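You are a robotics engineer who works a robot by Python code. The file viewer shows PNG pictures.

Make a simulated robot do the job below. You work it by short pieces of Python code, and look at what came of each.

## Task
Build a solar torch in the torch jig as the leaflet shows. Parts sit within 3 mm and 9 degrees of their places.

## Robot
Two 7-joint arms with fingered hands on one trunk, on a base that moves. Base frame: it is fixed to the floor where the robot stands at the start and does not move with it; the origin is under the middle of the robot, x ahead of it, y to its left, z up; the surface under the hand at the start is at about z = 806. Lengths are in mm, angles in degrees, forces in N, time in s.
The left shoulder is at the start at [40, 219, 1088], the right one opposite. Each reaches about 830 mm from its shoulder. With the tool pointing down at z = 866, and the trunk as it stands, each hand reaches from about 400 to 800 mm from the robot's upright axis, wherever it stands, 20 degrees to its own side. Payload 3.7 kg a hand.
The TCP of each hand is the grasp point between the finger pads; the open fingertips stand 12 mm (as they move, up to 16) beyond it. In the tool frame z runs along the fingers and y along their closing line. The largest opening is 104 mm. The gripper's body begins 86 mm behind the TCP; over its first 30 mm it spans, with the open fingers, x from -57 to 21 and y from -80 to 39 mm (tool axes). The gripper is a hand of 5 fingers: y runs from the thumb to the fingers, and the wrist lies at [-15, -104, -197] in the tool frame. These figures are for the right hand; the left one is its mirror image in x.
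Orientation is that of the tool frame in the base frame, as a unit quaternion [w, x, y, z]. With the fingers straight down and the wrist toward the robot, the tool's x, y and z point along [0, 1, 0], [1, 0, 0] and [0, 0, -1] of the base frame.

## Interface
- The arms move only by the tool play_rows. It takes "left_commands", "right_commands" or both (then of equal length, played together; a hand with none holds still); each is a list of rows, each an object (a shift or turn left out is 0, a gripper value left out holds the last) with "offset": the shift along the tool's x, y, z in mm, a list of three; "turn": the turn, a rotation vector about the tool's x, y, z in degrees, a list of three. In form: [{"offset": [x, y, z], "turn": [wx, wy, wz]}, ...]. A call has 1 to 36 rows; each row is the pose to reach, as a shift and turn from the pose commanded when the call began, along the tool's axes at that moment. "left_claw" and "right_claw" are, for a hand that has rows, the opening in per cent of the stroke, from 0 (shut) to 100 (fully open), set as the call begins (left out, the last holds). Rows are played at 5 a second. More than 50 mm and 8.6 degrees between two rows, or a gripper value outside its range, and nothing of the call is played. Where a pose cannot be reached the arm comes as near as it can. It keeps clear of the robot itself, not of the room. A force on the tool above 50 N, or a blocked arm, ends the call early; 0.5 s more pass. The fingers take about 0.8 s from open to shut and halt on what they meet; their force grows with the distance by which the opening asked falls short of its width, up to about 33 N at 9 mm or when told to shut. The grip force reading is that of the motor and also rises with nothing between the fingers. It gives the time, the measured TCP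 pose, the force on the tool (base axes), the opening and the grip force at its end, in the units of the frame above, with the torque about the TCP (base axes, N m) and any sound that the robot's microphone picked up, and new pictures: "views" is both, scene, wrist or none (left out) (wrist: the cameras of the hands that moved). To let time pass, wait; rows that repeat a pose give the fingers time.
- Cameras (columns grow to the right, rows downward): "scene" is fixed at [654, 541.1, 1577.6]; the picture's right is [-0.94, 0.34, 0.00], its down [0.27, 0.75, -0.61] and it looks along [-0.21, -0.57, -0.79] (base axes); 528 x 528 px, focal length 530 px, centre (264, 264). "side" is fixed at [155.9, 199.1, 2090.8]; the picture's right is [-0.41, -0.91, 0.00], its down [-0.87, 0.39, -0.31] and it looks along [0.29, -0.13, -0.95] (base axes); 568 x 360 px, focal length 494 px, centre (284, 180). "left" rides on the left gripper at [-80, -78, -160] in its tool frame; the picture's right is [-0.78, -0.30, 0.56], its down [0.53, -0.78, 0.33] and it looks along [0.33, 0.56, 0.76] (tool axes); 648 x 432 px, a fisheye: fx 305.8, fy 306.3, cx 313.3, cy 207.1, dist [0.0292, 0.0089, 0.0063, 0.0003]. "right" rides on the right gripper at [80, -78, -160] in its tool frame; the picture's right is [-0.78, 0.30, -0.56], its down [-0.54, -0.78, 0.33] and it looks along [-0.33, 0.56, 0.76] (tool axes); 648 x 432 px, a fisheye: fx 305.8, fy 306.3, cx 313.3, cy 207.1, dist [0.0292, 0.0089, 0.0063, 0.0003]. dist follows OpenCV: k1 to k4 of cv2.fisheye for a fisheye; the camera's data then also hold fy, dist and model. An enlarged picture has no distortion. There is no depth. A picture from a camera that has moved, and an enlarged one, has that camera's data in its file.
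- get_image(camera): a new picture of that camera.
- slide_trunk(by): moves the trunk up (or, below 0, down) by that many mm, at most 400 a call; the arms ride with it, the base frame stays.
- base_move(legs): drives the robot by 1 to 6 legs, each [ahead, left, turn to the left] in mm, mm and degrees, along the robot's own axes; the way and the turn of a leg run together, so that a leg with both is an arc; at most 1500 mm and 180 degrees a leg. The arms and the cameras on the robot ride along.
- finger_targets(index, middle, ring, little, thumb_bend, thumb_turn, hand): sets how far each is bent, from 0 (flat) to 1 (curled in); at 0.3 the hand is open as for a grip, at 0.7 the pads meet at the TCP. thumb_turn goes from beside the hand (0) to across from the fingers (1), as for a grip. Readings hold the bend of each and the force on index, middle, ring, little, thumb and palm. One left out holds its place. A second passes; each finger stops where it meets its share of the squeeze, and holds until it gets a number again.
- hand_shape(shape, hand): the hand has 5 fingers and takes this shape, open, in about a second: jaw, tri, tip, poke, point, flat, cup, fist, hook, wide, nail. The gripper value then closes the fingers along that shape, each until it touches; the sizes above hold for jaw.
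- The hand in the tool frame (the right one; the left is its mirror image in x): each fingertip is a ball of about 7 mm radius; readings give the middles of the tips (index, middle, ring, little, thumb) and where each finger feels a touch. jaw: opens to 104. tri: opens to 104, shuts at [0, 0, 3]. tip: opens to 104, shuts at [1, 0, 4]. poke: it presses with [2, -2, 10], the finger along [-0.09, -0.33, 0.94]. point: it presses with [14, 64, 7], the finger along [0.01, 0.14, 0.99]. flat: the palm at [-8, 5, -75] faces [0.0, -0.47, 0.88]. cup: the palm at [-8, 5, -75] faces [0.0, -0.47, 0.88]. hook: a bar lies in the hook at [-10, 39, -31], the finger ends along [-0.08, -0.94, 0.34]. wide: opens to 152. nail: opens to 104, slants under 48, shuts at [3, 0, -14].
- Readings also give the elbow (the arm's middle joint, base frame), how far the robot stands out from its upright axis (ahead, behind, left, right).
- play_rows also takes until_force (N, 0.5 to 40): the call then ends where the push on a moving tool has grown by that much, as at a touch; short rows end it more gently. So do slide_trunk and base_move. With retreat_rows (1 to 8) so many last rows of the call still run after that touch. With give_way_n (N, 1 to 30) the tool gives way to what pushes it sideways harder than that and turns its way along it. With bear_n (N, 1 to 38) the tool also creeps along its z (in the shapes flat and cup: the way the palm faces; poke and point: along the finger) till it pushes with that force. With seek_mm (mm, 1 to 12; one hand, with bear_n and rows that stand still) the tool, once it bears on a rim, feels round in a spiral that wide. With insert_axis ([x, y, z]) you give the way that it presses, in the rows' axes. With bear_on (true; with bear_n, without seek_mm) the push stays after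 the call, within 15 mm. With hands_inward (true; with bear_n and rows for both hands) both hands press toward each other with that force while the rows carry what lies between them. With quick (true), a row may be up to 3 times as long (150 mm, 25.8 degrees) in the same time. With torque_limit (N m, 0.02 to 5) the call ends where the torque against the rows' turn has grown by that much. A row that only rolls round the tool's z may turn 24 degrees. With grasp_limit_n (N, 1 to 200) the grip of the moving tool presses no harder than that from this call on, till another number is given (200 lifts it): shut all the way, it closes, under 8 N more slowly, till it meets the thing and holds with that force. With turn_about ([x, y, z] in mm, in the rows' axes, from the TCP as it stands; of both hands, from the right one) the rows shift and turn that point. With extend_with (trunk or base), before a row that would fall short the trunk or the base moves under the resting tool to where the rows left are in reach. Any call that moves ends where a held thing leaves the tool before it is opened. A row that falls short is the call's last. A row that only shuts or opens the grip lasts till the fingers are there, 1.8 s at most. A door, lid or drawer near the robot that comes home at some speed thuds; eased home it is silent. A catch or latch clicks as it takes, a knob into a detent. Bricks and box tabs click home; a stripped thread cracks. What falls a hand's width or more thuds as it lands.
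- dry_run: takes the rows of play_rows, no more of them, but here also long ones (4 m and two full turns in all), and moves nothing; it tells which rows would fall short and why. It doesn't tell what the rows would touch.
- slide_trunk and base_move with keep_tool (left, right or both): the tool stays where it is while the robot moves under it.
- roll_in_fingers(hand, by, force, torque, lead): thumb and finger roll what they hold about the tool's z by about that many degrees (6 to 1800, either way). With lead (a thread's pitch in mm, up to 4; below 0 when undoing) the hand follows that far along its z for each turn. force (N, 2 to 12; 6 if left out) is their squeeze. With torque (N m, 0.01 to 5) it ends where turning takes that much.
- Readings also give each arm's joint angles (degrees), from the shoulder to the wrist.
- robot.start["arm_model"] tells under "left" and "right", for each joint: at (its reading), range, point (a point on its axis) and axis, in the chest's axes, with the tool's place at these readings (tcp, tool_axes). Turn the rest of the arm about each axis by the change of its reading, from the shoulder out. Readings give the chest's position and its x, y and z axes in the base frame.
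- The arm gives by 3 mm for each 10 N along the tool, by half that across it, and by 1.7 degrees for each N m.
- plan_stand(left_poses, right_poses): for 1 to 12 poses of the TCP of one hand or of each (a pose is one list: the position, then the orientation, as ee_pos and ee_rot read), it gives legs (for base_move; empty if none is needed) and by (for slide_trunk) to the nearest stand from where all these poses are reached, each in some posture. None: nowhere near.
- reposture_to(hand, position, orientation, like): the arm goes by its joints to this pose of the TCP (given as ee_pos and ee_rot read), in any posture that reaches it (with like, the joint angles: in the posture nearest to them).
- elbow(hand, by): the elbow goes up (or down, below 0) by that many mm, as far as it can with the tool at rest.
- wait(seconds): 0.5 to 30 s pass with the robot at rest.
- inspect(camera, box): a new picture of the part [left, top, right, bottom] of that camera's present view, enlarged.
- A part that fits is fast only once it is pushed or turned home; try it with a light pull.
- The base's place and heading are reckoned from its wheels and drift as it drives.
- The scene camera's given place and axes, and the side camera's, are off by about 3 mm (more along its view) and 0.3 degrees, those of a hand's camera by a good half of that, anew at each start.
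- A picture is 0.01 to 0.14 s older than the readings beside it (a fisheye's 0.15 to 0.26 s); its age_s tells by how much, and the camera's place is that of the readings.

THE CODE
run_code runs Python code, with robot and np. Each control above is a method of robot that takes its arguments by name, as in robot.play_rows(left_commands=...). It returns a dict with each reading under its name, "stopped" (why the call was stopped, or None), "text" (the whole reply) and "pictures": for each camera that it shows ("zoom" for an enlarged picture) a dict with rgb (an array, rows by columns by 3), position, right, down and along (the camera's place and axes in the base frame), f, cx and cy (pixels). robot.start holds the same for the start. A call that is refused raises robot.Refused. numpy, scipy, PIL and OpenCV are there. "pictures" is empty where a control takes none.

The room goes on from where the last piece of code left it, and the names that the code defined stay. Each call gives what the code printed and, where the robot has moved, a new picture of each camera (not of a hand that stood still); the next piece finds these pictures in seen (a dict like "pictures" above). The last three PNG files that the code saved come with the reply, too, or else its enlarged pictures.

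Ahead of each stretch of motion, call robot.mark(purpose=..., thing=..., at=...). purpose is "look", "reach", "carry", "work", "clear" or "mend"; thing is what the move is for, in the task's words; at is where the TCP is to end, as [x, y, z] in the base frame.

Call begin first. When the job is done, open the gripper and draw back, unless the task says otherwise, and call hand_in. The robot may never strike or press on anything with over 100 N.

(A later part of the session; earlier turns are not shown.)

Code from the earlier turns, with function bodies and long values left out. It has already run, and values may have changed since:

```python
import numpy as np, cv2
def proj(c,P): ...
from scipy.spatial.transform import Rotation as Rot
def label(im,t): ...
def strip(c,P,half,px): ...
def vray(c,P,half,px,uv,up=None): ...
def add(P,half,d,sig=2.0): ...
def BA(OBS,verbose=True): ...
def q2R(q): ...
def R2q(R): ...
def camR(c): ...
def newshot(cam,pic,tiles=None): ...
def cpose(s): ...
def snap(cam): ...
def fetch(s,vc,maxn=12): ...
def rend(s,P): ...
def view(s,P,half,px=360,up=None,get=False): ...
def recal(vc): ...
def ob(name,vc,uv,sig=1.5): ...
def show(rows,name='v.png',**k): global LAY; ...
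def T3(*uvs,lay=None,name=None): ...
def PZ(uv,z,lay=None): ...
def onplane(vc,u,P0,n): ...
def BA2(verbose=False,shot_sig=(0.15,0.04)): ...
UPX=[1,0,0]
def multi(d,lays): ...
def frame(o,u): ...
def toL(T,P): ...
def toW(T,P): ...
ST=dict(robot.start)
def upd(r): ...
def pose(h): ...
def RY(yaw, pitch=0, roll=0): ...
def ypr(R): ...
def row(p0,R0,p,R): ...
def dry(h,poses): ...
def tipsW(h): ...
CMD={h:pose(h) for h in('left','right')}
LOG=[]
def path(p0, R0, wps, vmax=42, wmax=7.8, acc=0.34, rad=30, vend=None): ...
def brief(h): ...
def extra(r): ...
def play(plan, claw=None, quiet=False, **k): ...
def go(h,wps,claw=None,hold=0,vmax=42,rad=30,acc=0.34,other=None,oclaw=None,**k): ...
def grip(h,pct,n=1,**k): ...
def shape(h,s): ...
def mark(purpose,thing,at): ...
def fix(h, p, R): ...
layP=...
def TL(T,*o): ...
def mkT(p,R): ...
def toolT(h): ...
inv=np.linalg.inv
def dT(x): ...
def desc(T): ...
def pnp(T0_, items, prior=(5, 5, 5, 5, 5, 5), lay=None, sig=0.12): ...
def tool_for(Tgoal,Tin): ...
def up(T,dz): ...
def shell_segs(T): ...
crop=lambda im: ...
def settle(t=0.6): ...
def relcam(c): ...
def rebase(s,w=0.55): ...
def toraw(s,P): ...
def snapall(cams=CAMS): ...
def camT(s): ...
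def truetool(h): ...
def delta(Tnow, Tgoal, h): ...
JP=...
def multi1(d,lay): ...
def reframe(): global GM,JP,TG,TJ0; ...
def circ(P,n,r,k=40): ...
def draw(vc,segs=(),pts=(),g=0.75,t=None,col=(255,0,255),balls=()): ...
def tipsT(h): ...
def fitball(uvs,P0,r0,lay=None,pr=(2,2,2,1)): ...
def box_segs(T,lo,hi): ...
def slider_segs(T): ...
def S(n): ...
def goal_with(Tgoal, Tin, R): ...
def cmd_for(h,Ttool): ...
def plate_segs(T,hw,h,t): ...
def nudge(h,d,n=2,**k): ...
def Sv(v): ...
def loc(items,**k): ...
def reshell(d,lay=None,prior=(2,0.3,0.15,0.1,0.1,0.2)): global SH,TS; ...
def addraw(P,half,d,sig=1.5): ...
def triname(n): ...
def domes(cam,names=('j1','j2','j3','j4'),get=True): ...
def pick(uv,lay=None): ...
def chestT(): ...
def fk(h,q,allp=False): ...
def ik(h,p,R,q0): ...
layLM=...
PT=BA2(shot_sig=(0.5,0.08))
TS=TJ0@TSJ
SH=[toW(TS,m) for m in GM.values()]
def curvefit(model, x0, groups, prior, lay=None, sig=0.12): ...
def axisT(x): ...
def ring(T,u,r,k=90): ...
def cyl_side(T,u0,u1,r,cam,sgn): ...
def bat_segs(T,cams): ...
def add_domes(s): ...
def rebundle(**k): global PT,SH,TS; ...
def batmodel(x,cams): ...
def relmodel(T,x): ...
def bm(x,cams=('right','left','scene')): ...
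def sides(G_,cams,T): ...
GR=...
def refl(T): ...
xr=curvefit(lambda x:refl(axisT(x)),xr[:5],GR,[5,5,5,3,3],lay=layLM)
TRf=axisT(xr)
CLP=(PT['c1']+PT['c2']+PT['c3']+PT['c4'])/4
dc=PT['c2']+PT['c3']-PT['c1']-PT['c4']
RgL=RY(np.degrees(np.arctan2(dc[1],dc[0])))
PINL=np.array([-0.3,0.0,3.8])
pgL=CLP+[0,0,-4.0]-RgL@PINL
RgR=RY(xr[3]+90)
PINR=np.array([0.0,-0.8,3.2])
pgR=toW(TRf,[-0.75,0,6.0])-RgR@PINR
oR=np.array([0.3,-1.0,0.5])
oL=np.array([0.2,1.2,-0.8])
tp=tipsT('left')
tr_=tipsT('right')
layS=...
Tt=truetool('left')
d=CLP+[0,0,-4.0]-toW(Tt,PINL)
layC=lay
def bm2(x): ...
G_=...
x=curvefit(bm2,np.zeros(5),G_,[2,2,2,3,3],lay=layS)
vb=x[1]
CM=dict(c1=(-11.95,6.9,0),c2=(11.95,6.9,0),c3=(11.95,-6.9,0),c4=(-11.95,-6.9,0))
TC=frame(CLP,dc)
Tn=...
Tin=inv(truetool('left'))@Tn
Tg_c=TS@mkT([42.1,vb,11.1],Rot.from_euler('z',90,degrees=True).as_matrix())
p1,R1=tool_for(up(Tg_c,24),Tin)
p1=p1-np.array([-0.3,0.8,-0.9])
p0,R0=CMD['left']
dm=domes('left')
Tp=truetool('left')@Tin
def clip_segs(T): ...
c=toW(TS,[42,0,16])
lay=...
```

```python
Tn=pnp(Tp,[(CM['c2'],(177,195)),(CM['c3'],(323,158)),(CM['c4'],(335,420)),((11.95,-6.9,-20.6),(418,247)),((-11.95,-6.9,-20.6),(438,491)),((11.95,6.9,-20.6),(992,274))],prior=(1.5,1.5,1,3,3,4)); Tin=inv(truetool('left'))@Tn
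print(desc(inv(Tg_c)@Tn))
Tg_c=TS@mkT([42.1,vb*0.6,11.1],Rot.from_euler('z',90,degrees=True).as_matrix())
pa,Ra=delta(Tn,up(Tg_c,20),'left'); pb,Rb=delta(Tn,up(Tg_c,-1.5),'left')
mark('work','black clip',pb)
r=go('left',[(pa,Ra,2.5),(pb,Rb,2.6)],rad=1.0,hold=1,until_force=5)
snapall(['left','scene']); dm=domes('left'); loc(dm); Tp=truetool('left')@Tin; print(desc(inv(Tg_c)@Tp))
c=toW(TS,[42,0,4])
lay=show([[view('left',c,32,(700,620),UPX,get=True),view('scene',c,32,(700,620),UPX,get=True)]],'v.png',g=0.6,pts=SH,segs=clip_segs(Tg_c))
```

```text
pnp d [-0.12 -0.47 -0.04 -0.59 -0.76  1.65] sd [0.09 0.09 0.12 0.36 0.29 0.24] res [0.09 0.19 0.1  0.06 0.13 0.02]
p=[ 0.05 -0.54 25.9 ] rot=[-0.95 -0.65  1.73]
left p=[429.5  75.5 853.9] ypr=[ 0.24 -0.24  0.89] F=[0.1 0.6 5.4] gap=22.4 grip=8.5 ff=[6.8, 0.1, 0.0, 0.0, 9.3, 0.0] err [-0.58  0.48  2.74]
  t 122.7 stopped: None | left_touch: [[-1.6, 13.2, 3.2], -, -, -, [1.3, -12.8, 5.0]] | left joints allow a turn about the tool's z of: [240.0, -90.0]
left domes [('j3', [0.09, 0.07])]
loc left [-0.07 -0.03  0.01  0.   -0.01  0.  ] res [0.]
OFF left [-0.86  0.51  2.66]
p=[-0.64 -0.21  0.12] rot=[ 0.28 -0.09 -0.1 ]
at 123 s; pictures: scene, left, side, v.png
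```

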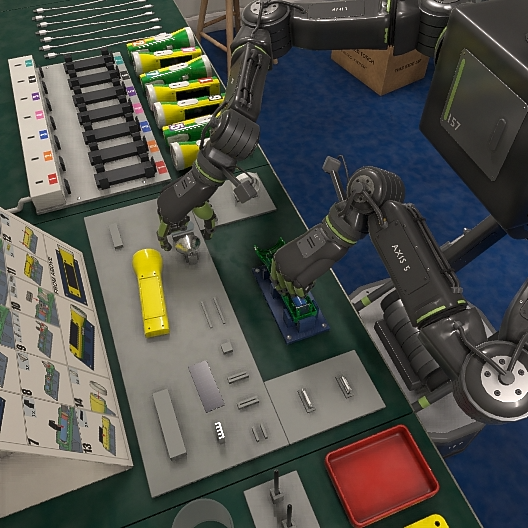

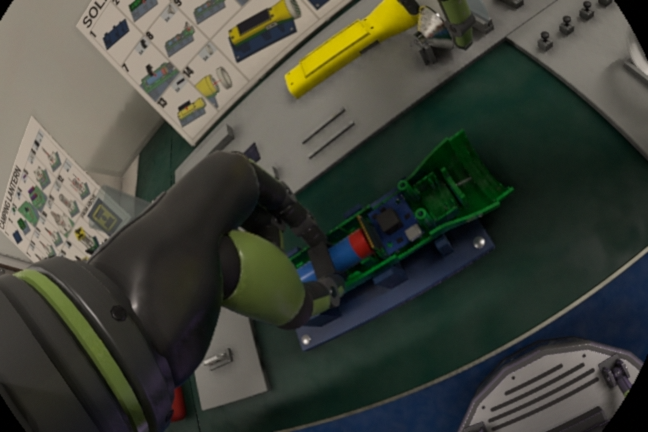

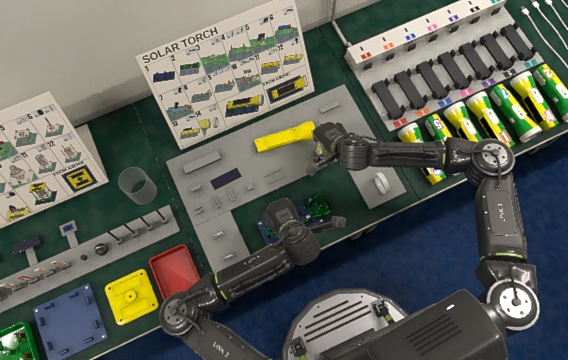

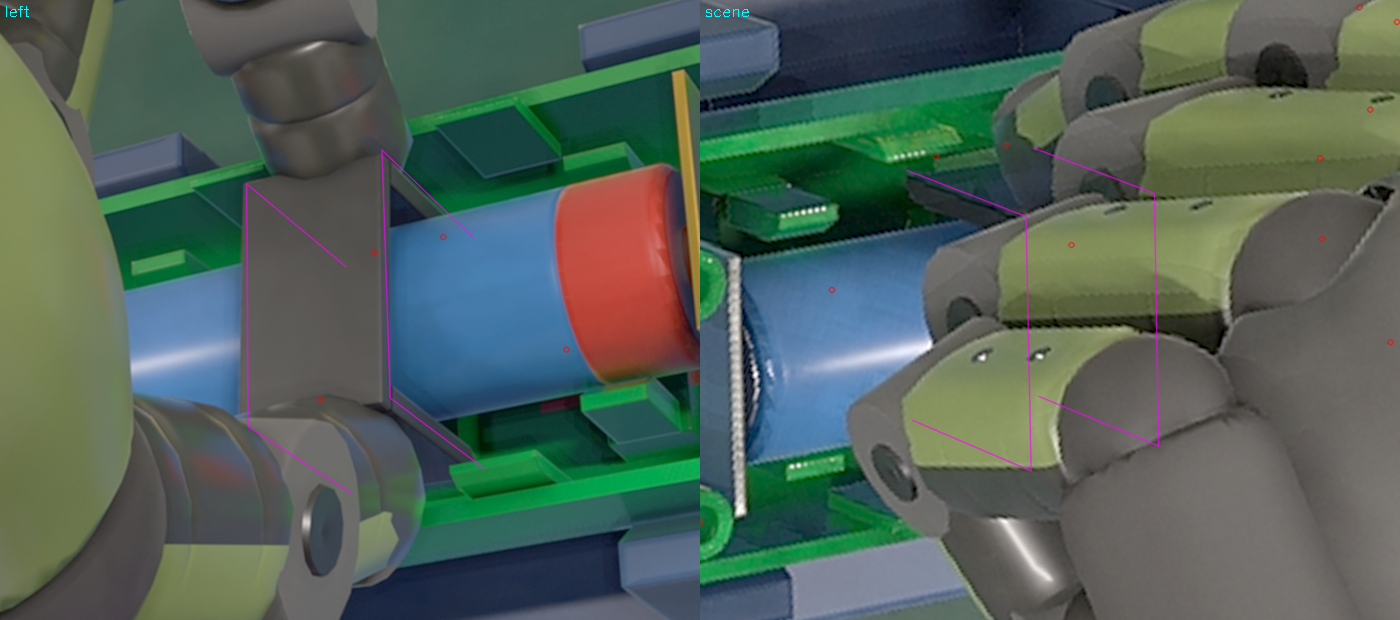

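```python
addraw([620,256,808],22,dict(scene=dict(w1=(106,152),w2=(294,152),w3=(294,215),w4=(106,215)),side=dict(w1=(103,129),w2=(302,129),w3=(302,189),w4=(103,189)),left=dict(w1=(87,73),w2=(284,110),w3=(272,166),w4=(75,126))))
multi1(dict(w1=[(567,191)],w2=[(821,185)],w3=[(822,277)],w4=[(567,277)]),layP)
W=[triname(k) for k in('w1','w2','w3','w4')]; HC=np.mean(W,0); dh=W[1]+W[2]-W[0]-W[3]; TH=frame(HC,dh); print(desc(TH),toL(TH,W).ravel())
p0,R0=CMD['left']
mark('clear','black clip',p0+[0,0,45])
play({'left':[(p0+[0,0,1.5],R0),(p0+[0,0,2.5],R0),(p0+[0,0,3],R0)]},{'left':33})
RgL=RY(np.degrees(np.arctan2(dh[1],dh[0]))); PINL=np.array([-0.6,0.5,3.2]); pgL=HC+[0,0,-3.6]-RgL@PINL; oL=np.array([-0.5,1.0,0.0])
mark('reach','heat sink',pgL)
r=go('left',[(p0+[0,0,55],R0,18),(pgL+[0,0,60]-oL,RgL),(pgL-oL,RgL,10)],rad=[22,28],hold=2)
snapall(); tp=tipsT('left'); tr_=tipsT('right')
lay=show([[view('left',HC+[0,0,-6],30,(700,560),UPX,get=True),view('side',toW(TS,[42,0,5]),50,(700,560),UPX,get=True)],[view('right',toW(TRf,[-8,0,3]),42,(700,760),UPX,get=True),view('scene',toW(TRf,[-8,0,3]),42,(700,760),UPX,get=True)]],'v.png',g=0.6,pts=SH+W,segs=refl(TRf)[::3]+clip_segs(Tg_c),balls=[(tp[0],7),(tp[4],8),(tr_[0],7),(tr_[4],8)])
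```

```text
w1 [621.52 268.1  831.  ] [0.   0.11 0.09 0.03]
w2 [621.3  244.25 831.1 ] [0.05 0.2  0.11 0.08]
w3 [613.71 244.19 830.92] [0.04 0.14 0.03 0.11]
w4 [614.05 268.01 830.93] [0.04 0.08 0.15 0.1 ]
p=[617.64 256.14 830.99] rot=[ -0.    -0.   -90.67] [-12.01   3.74   0.01  11.85   3.8    0.12  11.99  -3.8   -0.07 -11.83  -3.74  -0.06]
left p=[428.7  75.8 853. ] ypr=[ 0.16 -0.08  0.89] F=[-0.1  0.5  0.3] gap=35.4 grip=0.1 ff=[0.0, 0.0, 0.0, 0.1, 0.0, 0.0] err [-1.38  0.78 -1.16]
  t 123.8 stopped: None | left joints allow a turn about the tool's z of: [240.0, -90.0] | heard: snap
left p=[618.3 256.7 843.3] ypr=[-90.8   -0.12  -0.23] F=[-0.5 -0.6  0.3] gap=35.9 grip=0.0 ff=[0.1, 0.1, 0.0, 0.0, 0.0, 0.0] err [-0.45  1.07 12.71]
  t 128.0 stopped: None | left hand out of reach, approached as far as the arm can: row 19 (row 19: the arm is stretched; short by 11.0 mm and 0.0 degrees) | left joints allow a turn about the tool's z of: [0.0, 0.0]
at 128 s; pictures: scene, left, side, v.png
```

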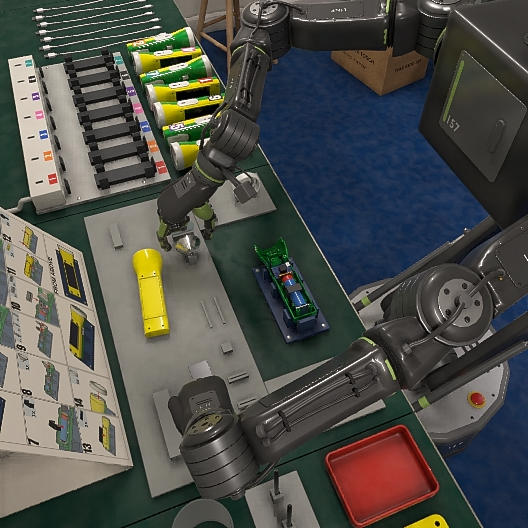

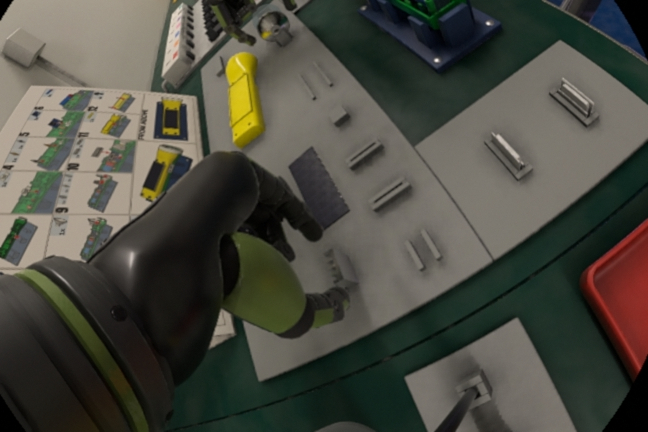

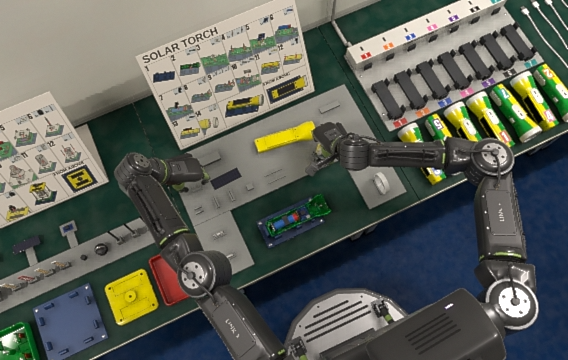

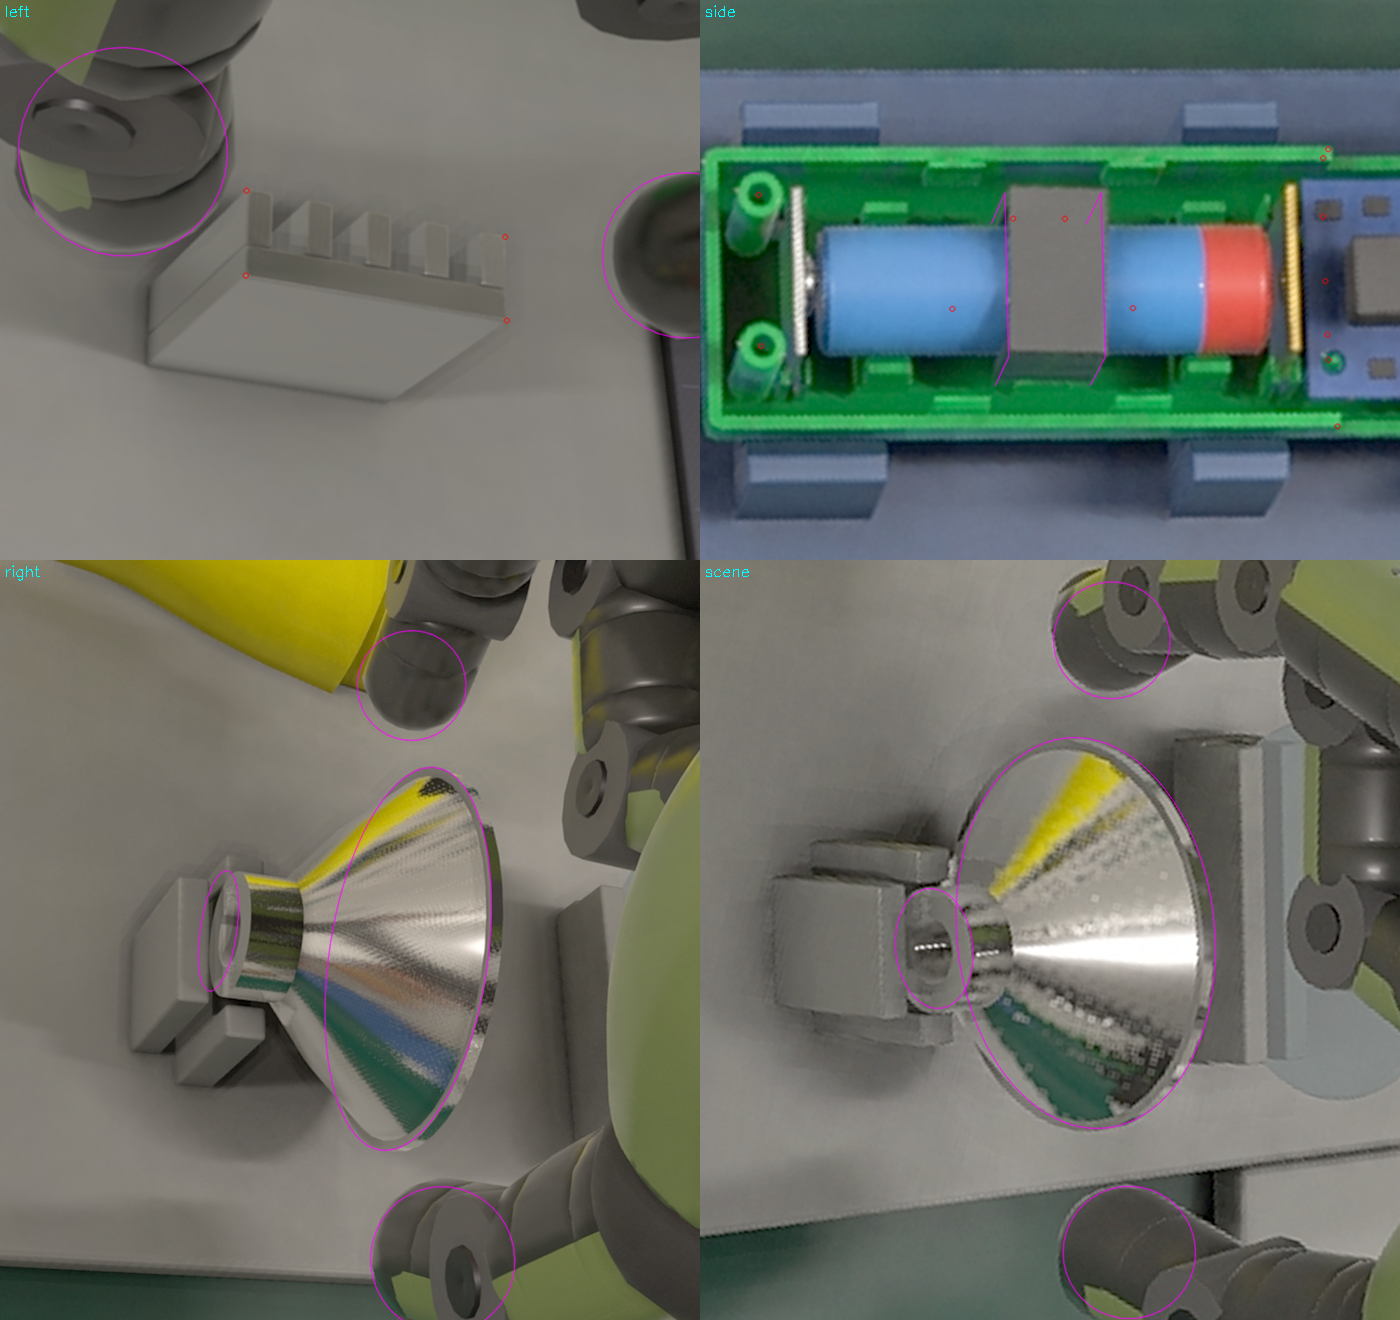

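```python
layH=lay
vcR=lay[2][2]; o_=np.array([0,560.])
def shifted(P,vc,d,o=(0,0)): return (P,tuple(proj(vc,P)+np.array(d)+o))
loc([shifted(toW(TRf,[-23.7,0,0]),vcR,(14,4),o_),shifted(toW(TRf,[0,23.7,0]),vcR,(14,0),o_),shifted(toW(TRf,[0,-23.7,0]),vcR,(13,2),o_)])
print(toL(TRf,tipsT('right')[[0,4]]),ST['right_fingertips'])
Pi=PZ((1110,630),tipsT('right')[0][2]); Pt=PZ((1124,1250),tipsT('right')[4][2]); print('scene',toL(TRf,Pi),toL(TRf,Pt))
```

```text
loc right [-1.07 -0.7   0.25  0.03 -0.11  0.01] res [0.25 0.23 0.11]
OFF right [-0.2  -1.15  0.51]
[[ -1.23  35.99   4.91]
 [ -0.54 -38.11   5.7 ]] [[0.5, 35.7, 4.3], [-7.3, -3.9, -48.0], [-25.5, -7.2, -56.4], [-36.5, -7.3, -61.6], [0.1, -38.4, 3.5]]
scene [ 0.67 36.86  4.95] [  0.68 -38.17   5.72]
at 128 s; pictures: none, as the robot has not moved
```

```python
mark('reach','reflector',CMD['right'][0])
nudge('right',TRf[:3,:3]@np.array([-0.4,0.3,0.0]),n=1)
r=grip('right',0,n=2,grasp_limit_n=6); print(ST['right_fingertips'])
snapall(['right','scene']); tr_=tipsT('right')
lay=show([[view('right',toW(TRf,[-8,0,3]),42,(700,760),UPX,get=True),view('scene',toW(TRf,[-8,0,3]),42,(700,760),UPX,get=True)]],'v.png',g=0.6,segs=refl(TRf)[::3],balls=[(tr_[0],7),(tr_[4],8)])
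```

```text
right p=[572.4 -97.8 840.1] ypr=[ 1.38 -0.08 -0.24] F=[ 0.4 -0.7  0.2] gap=58.5 grip=0.0 ff=[0.0, 0.0, 0.1, 0.1, 0.0, 0.0] err [-0.17 -3.2   0.67]
  t 128.5 stopped: None | right joints allow a turn about the tool's z of: [120.0, -120.0]
right p=[571.8 -95.6 840.7] ypr=[ 1.38 -0.08 -0.24] F=[ 0.2 -0.3  2. ] gap=40.7 grip=6.7 ff=[5.8, 0.0, 0.0, 0.0, 5.8, 0.0] err [-0.77 -1.    1.27]
  t 130.2 stopped: None | left_mean force: [-0.07, -0.19, -0.05] | right_mean force: [-0.02, 0.16, 0.92] | right_touch: [[0.0, 21.9, 5.0], -, -, -, [0.1, -23.8, 4.7]] | right joints allow a turn about the tool's z of: [120.0, -120.0]
[[-0.7, 25.8, 3.6], [-7.5, -3.8, -53.9], [-24.7, -7.3, -61.5], [-35.9, -8.0, -66.3], [0.3, -29.1, 3.1]]
at 130 s; pictures: scene, right, side, v.png
```

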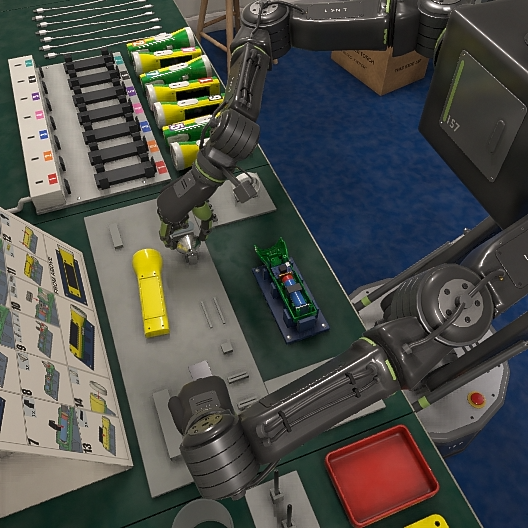

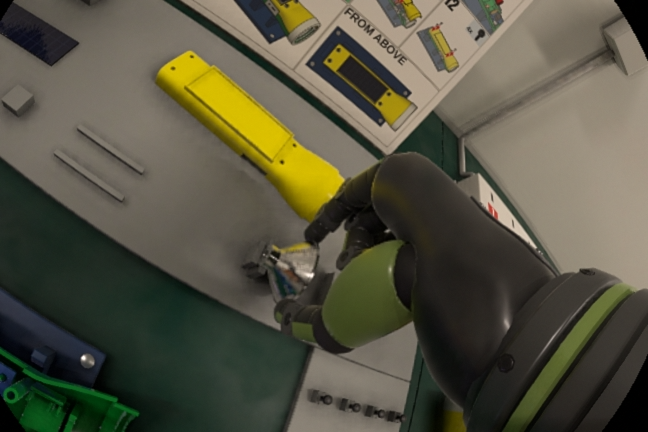

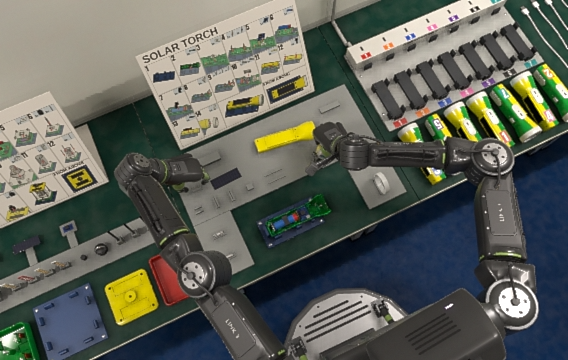

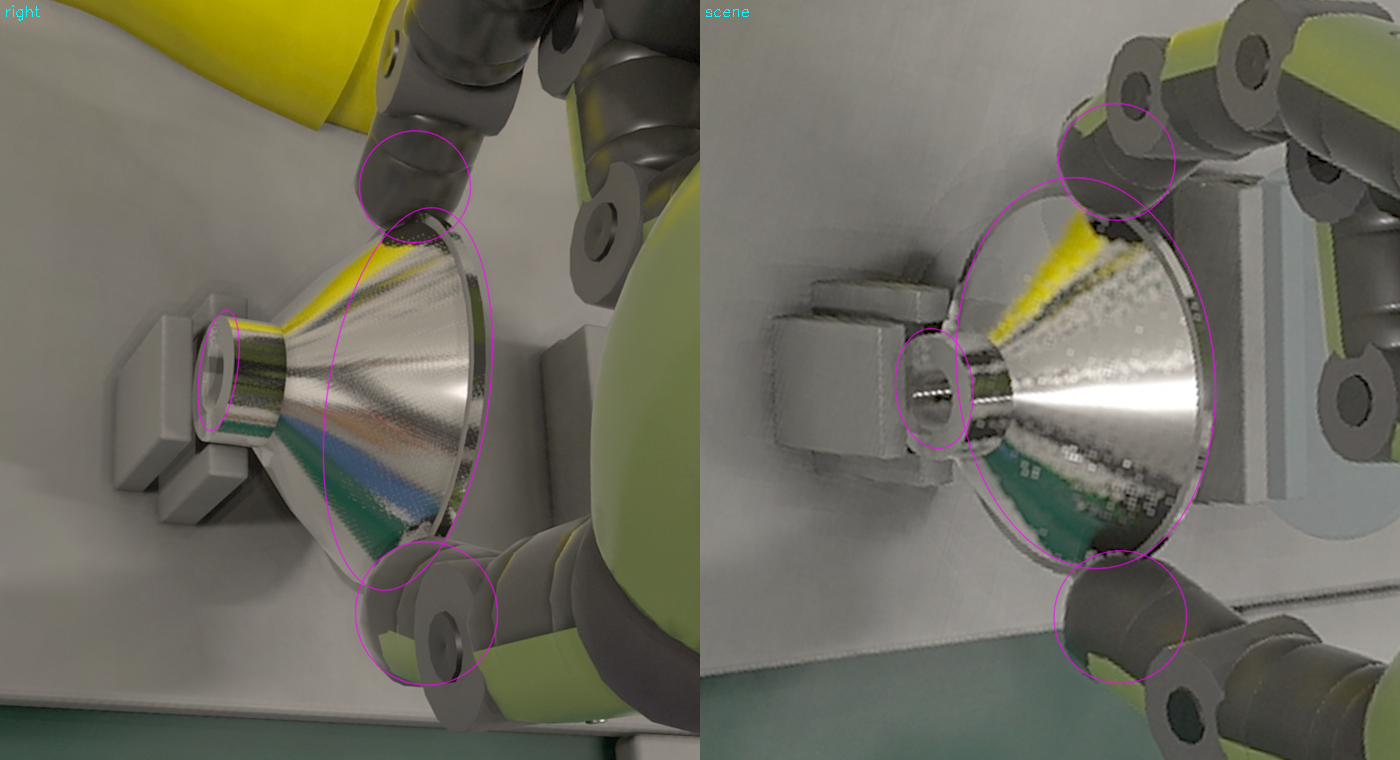

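```python
Tin=inv(truetool('right'))@TRf@mkT([-0.3,-0.9,0],np.eye(3))
Tg_r=TS@mkT([156.2,0,0],np.eye(3))
p1,R1=tool_for(up(Tg_r,14),Tin); p1=p1-np.array([0.2,-1.0,0.6]); print(p1,ypr(R1))
p0,R0=CMD['right']
mark('carry','reflector',p1-[0,0,12])
r=go('right',[(p0+[0,0,62],R0,14),(p1+[0,0,40],R1),(p1,R1,9)],rad=[20,18],hold=2)
snapall(); dm=domes('right'); loc(dm); Tp=truetool('right')@Tin
c=toW(TS,[142,0,8])
lay=show([[view('right',c,40,(700,760),UPX,get=True),view('scene',c,40,(700,760),UPX,get=True)],[view('left',c,40,(460,460),UPX,get=True),view('side',c,40,(460,460),UPX,get=True)]],'v.png',g=0.6,pts=SH,segs=refl(Tp)[::3])
```

```text
[435.45 -36.75 866.73] [ 1.52 -0.32 -1.18]
right p=[571.9 -98.  866.2] ypr=[ 1.46  0.08 -0.24] F=[-0.2  0.2 -0.2] gap=15.6 grip=0.0 ff=[0.0, 0.0, 0.0, 0.1, 0.1, 0.0] err [136.45 -61.25  -0.53]
  t 131.5 stopped: stopped in row 4 (right hand): the held thing left the tool; the commanded pose is now the measured one | right joints allow a turn about the tool's z of: [120.0, -120.0] | stopped in row 4 (right hand): the held thing left the tool; the commanded pose is now the measured one
right domes []
at 132 s; pictures: scene, right, side, v.png
```

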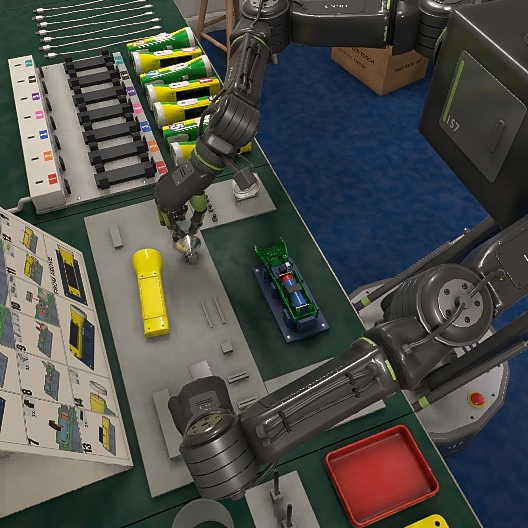

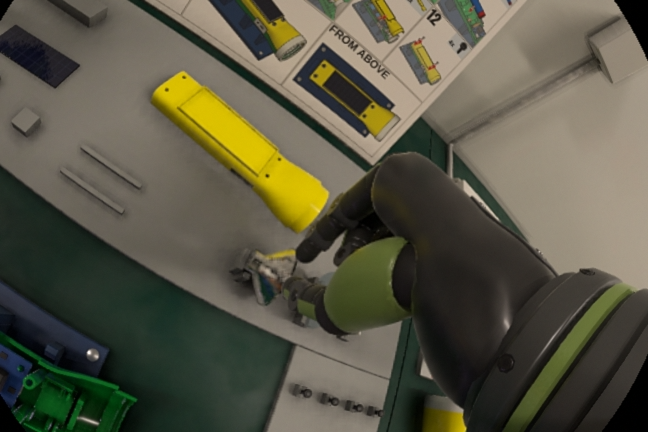

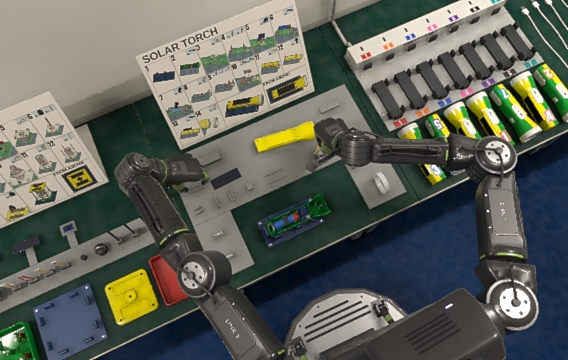

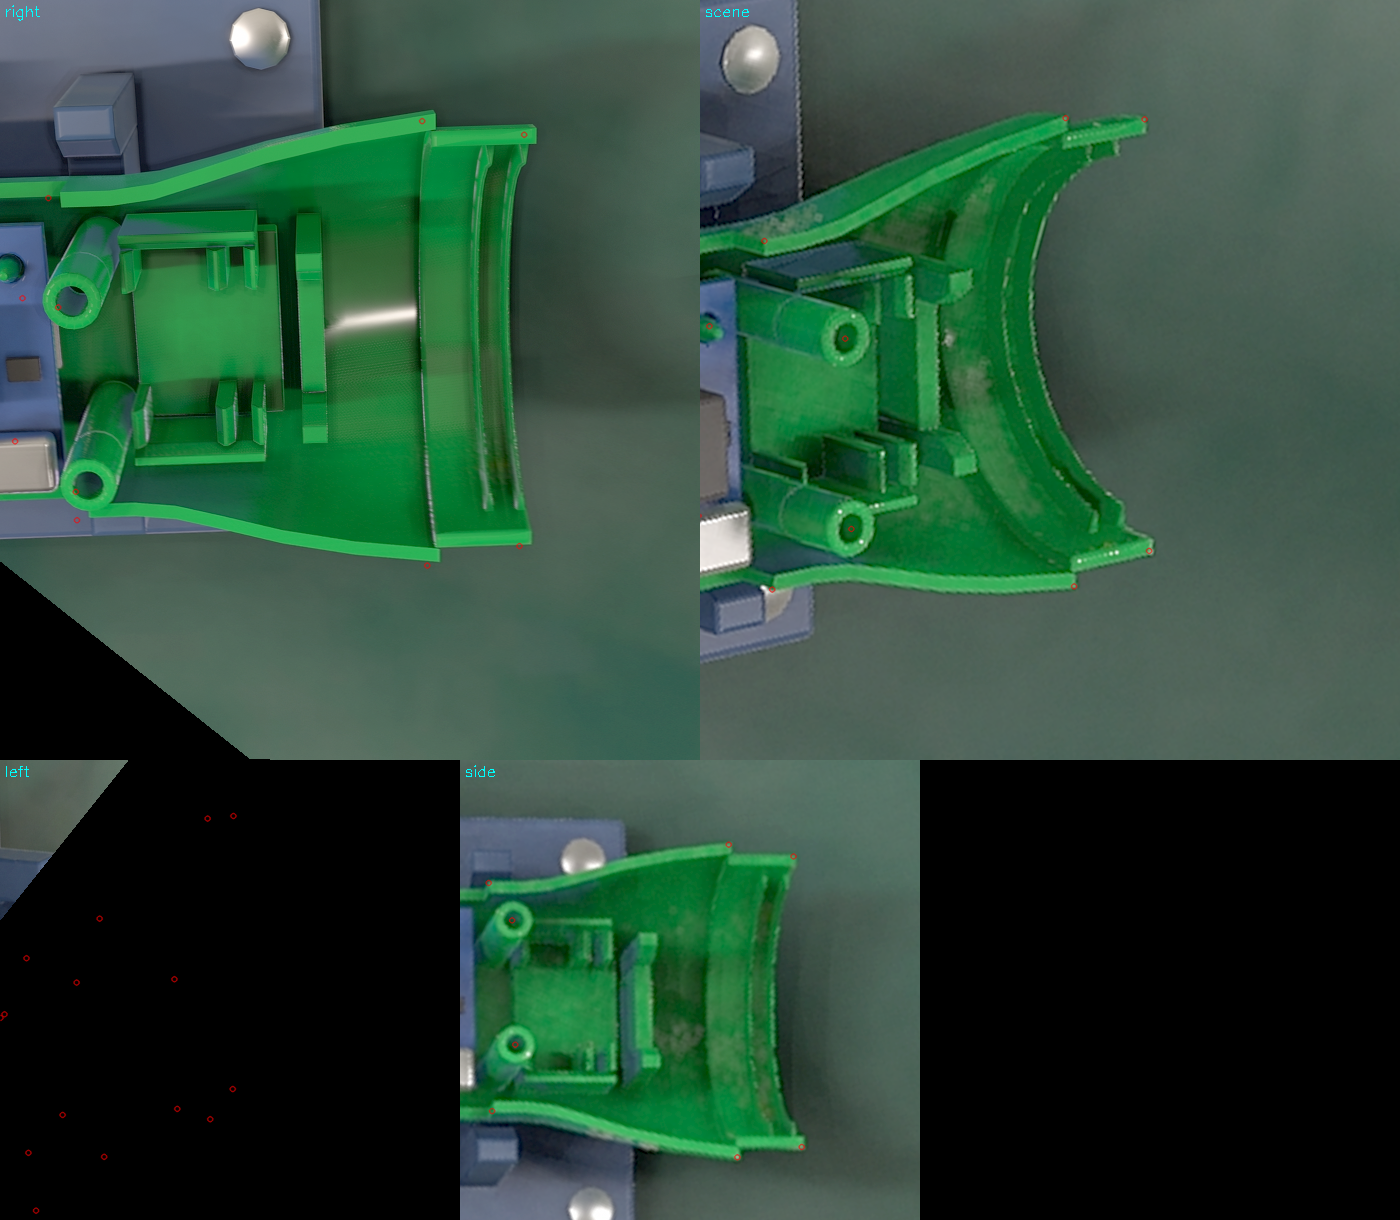

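```python
import inspect as _i
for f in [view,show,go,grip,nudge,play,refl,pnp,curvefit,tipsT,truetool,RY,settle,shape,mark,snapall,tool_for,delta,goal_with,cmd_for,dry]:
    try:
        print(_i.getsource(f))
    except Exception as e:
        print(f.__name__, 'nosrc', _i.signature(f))
print(pose('right'),pose('left'))
```

```text
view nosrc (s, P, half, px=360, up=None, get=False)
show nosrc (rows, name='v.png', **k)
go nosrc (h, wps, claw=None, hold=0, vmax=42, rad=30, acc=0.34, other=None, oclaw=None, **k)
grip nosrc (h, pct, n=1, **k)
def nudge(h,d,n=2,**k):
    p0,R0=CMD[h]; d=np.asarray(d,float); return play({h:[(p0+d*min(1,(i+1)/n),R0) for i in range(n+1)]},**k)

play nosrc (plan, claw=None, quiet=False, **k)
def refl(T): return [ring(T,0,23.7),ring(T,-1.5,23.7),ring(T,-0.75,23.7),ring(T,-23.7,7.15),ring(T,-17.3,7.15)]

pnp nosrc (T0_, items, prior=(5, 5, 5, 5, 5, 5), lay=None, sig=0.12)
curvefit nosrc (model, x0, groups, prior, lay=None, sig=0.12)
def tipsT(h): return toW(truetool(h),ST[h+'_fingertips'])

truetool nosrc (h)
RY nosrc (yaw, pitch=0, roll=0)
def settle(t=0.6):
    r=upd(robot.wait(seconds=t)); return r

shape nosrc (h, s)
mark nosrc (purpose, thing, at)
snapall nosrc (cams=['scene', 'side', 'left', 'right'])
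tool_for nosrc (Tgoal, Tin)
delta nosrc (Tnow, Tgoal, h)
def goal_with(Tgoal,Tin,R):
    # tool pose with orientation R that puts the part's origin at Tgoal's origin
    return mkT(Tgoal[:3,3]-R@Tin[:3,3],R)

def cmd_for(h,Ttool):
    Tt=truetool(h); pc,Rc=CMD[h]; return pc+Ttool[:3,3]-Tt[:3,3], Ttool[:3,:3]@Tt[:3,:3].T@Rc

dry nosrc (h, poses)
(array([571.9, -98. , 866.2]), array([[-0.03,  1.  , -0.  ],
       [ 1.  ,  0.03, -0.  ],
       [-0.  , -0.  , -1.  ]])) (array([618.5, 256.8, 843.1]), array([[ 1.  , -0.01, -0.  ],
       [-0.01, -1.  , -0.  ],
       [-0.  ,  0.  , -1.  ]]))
at 132 s; pictures: none, as the robot has not moved
```

```python
snapall()
P=TRf[:3,3]+np.array([0,0,0.])
vs=[view(c,P+np.array([0,-5,-3]),55,520,UPX if c!='right' else np.array([0,0,1.]),get=True) for c in ['right','scene','side']]
layA=show([vs],'a.png',g=0.75,segs=refl(TRf))
show([vs],'b.png',g=0.75)
```

```text
at 132 s; pictures: a.png, b.png
```

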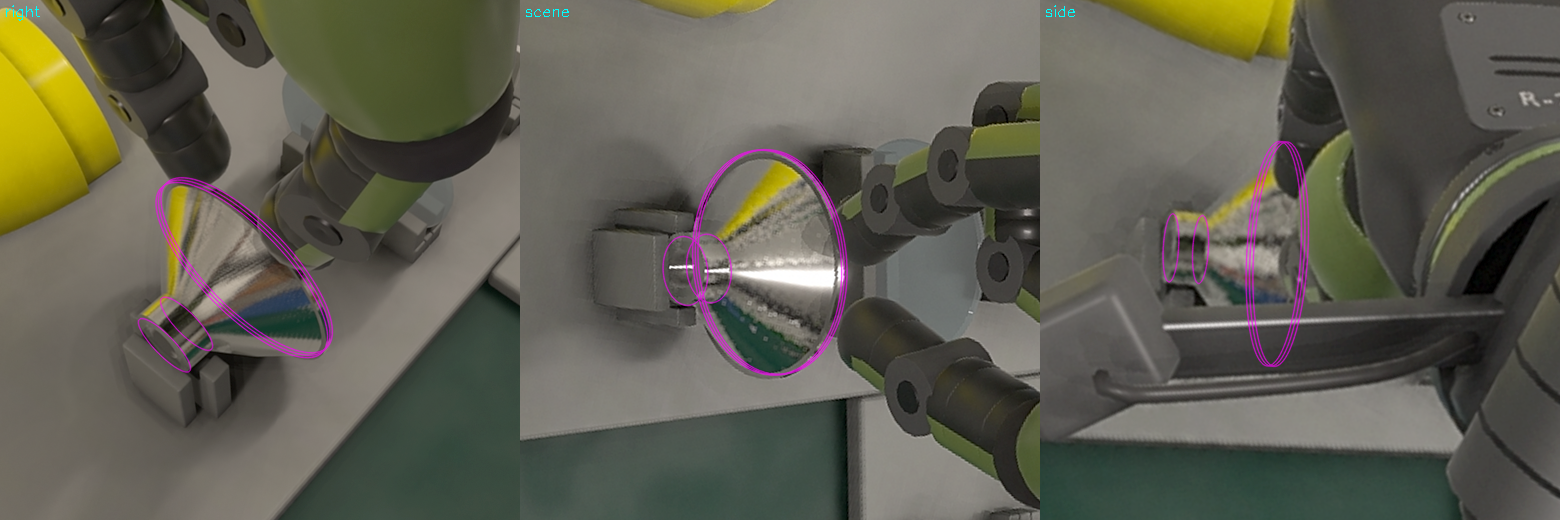

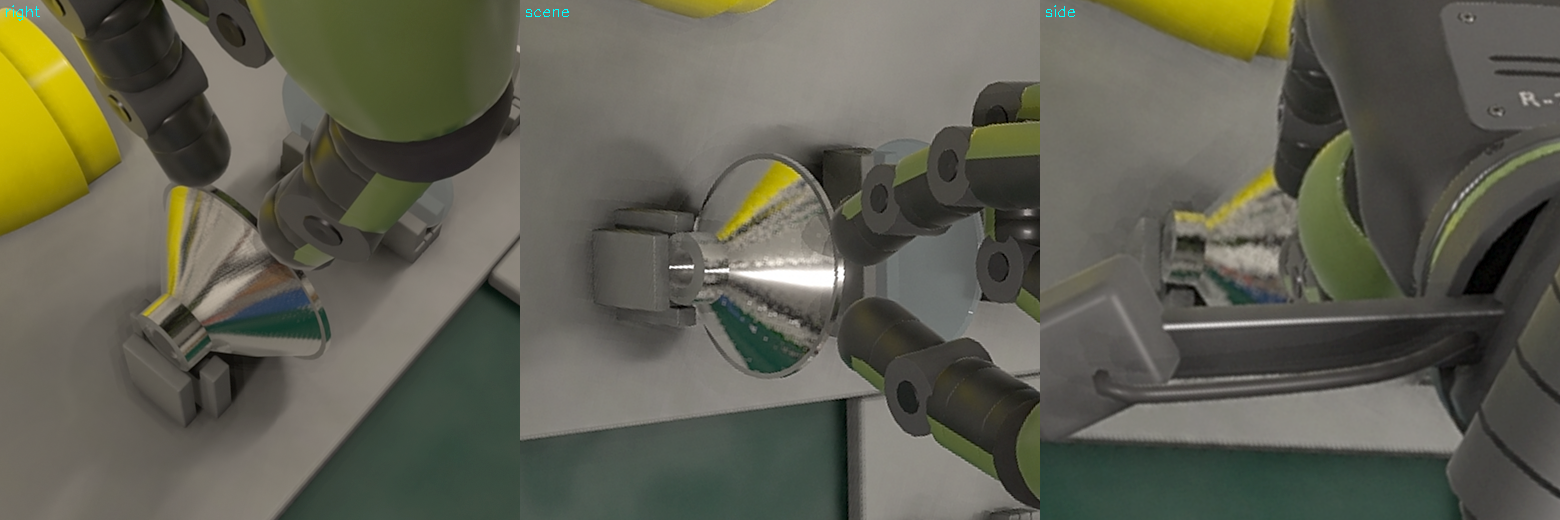

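```python
for t in LOG[-4:]:
    print('\n'.join(l for l in t.split('\n') if l.startswith(('time','right_','stopped','heard')) and 'joint' not in l and 'elbow' not in l)); print('--')
print(desc(TRf), desc(TS))
```

```text
time_s: 128.0
right_ee_pos: [572.3, -97.8, 840.1]
right_ee_rot: [0.002, 0.698, 0.716, -0.001]
right_force: [0.4, 0.3, -0.5]
right_wrist_torque: [0.02, 0.02, 0.01]
right_finger_gap: 58.5
right_grasp_force: 0.1
right_shape: tip
right_bend: [0.47, 0.93, 0.95, 0.96, 0.48, 1.0]
right_finger forces: [0.0, 0.0, 0.0, 0.0, 0.1, 0.0]
right_fingertips: [[0.5, 35.7, 4.3], [-7.3, -3.9, -48.0], [-25.5, -7.2, -56.4], [-36.5, -7.3, -61.6], [0.1, -38.4, 3.5]]
--
time_s: 128.5
right_ee_pos: [572.4, -97.8, 840.1]
right_ee_rot: [0.002, 0.699, 0.716, -0.001]
right_force: [0.4, -0.7, 0.2]
right_wrist_torque: [0.01, -0.01, -0.02]
right_finger_gap: 58.5
right_grasp_force: 0.0
right_shape: tip
right_bend: [0.47, 0.93, 0.95, 0.96, 0.48, 1.0]
right_finger forces: [0.0, 0.0, 0.1, 0.1, 0.0, 0.0]
right_fingertips: [[0.5, 35.7, 4.3], [-7.3, -3.9, -48.0], [-25.5, -7.2, -56.4], [-36.5, -7.3, -61.6], [0.1, -38.4, 3.5]]
--
time_s: 130.2
right_ee_pos: [571.8, -95.6, 840.7]
right_ee_rot: [0.002, 0.699, 0.716, -0.001]
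right_force: [0.2, -0.3, 2.0]
right_mean force: [-0.02, 0.16, 0.92]
right_wrist_torque: [0.03, -0.01, 0.02]
right_finger_gap: 40.7
right_grasp_force: 6.7
right_shape: tip
right_bend: [0.55, 0.97, 0.99, 1.0, 0.54, 1.0]
right_finger forces: [5.8, 0.0, 0.0, 0.0, 5.8, 0.0]
right_fingertips: [[-0.7, 25.8, 3.6], [-7.5, -3.8, -53.9], [-24.7, -7.3, -61.5], [-35.9, -8.0, -66.3], [0.3, -29.1, 3.1]]
right_touch: [[0.0, 21.9, 5.0], -, -, -, [0.1, -23.8, 4.7]]
--
time_s: 131.5
right_ee_pos: [571.9, -98.0, 866.2]
right_ee_rot: [0.001, 0.698, 0.716, -0.002]
right_force: [-0.2, 0.2, -0.2]
right_wrist_torque: [0.0, -0.01, 0.0]
right_finger_gap: 15.6
right_grasp_force: 0.0
right_shape: tip
right_bend: [0.63, 0.93, 0.95, 0.96, 0.63, 1.0]
right_finger forces: [0.0, 0.0, 0.0, 0.1, 0.1, 0.0]
right_fingertips: [[1.6, 15.1, 3.7], [-9.6, -3.8, -48.3], [-24.2, -6.4, -54.7], [-36.0, -9.4, -62.1], [0.1, -16.6, 2.8]]
stopped in row 4 (right hand): the held thing left the tool; the commanded pose is now the measured one
--
p=[571.8  -96.66 830.71] rot=[  0.78   0.79 -88.78] p=[430.86 117.72 842.8 ] rot=[  0.15  -0.18 -88.6 ]
at 132 s; pictures: none, as the robot has not moved
```

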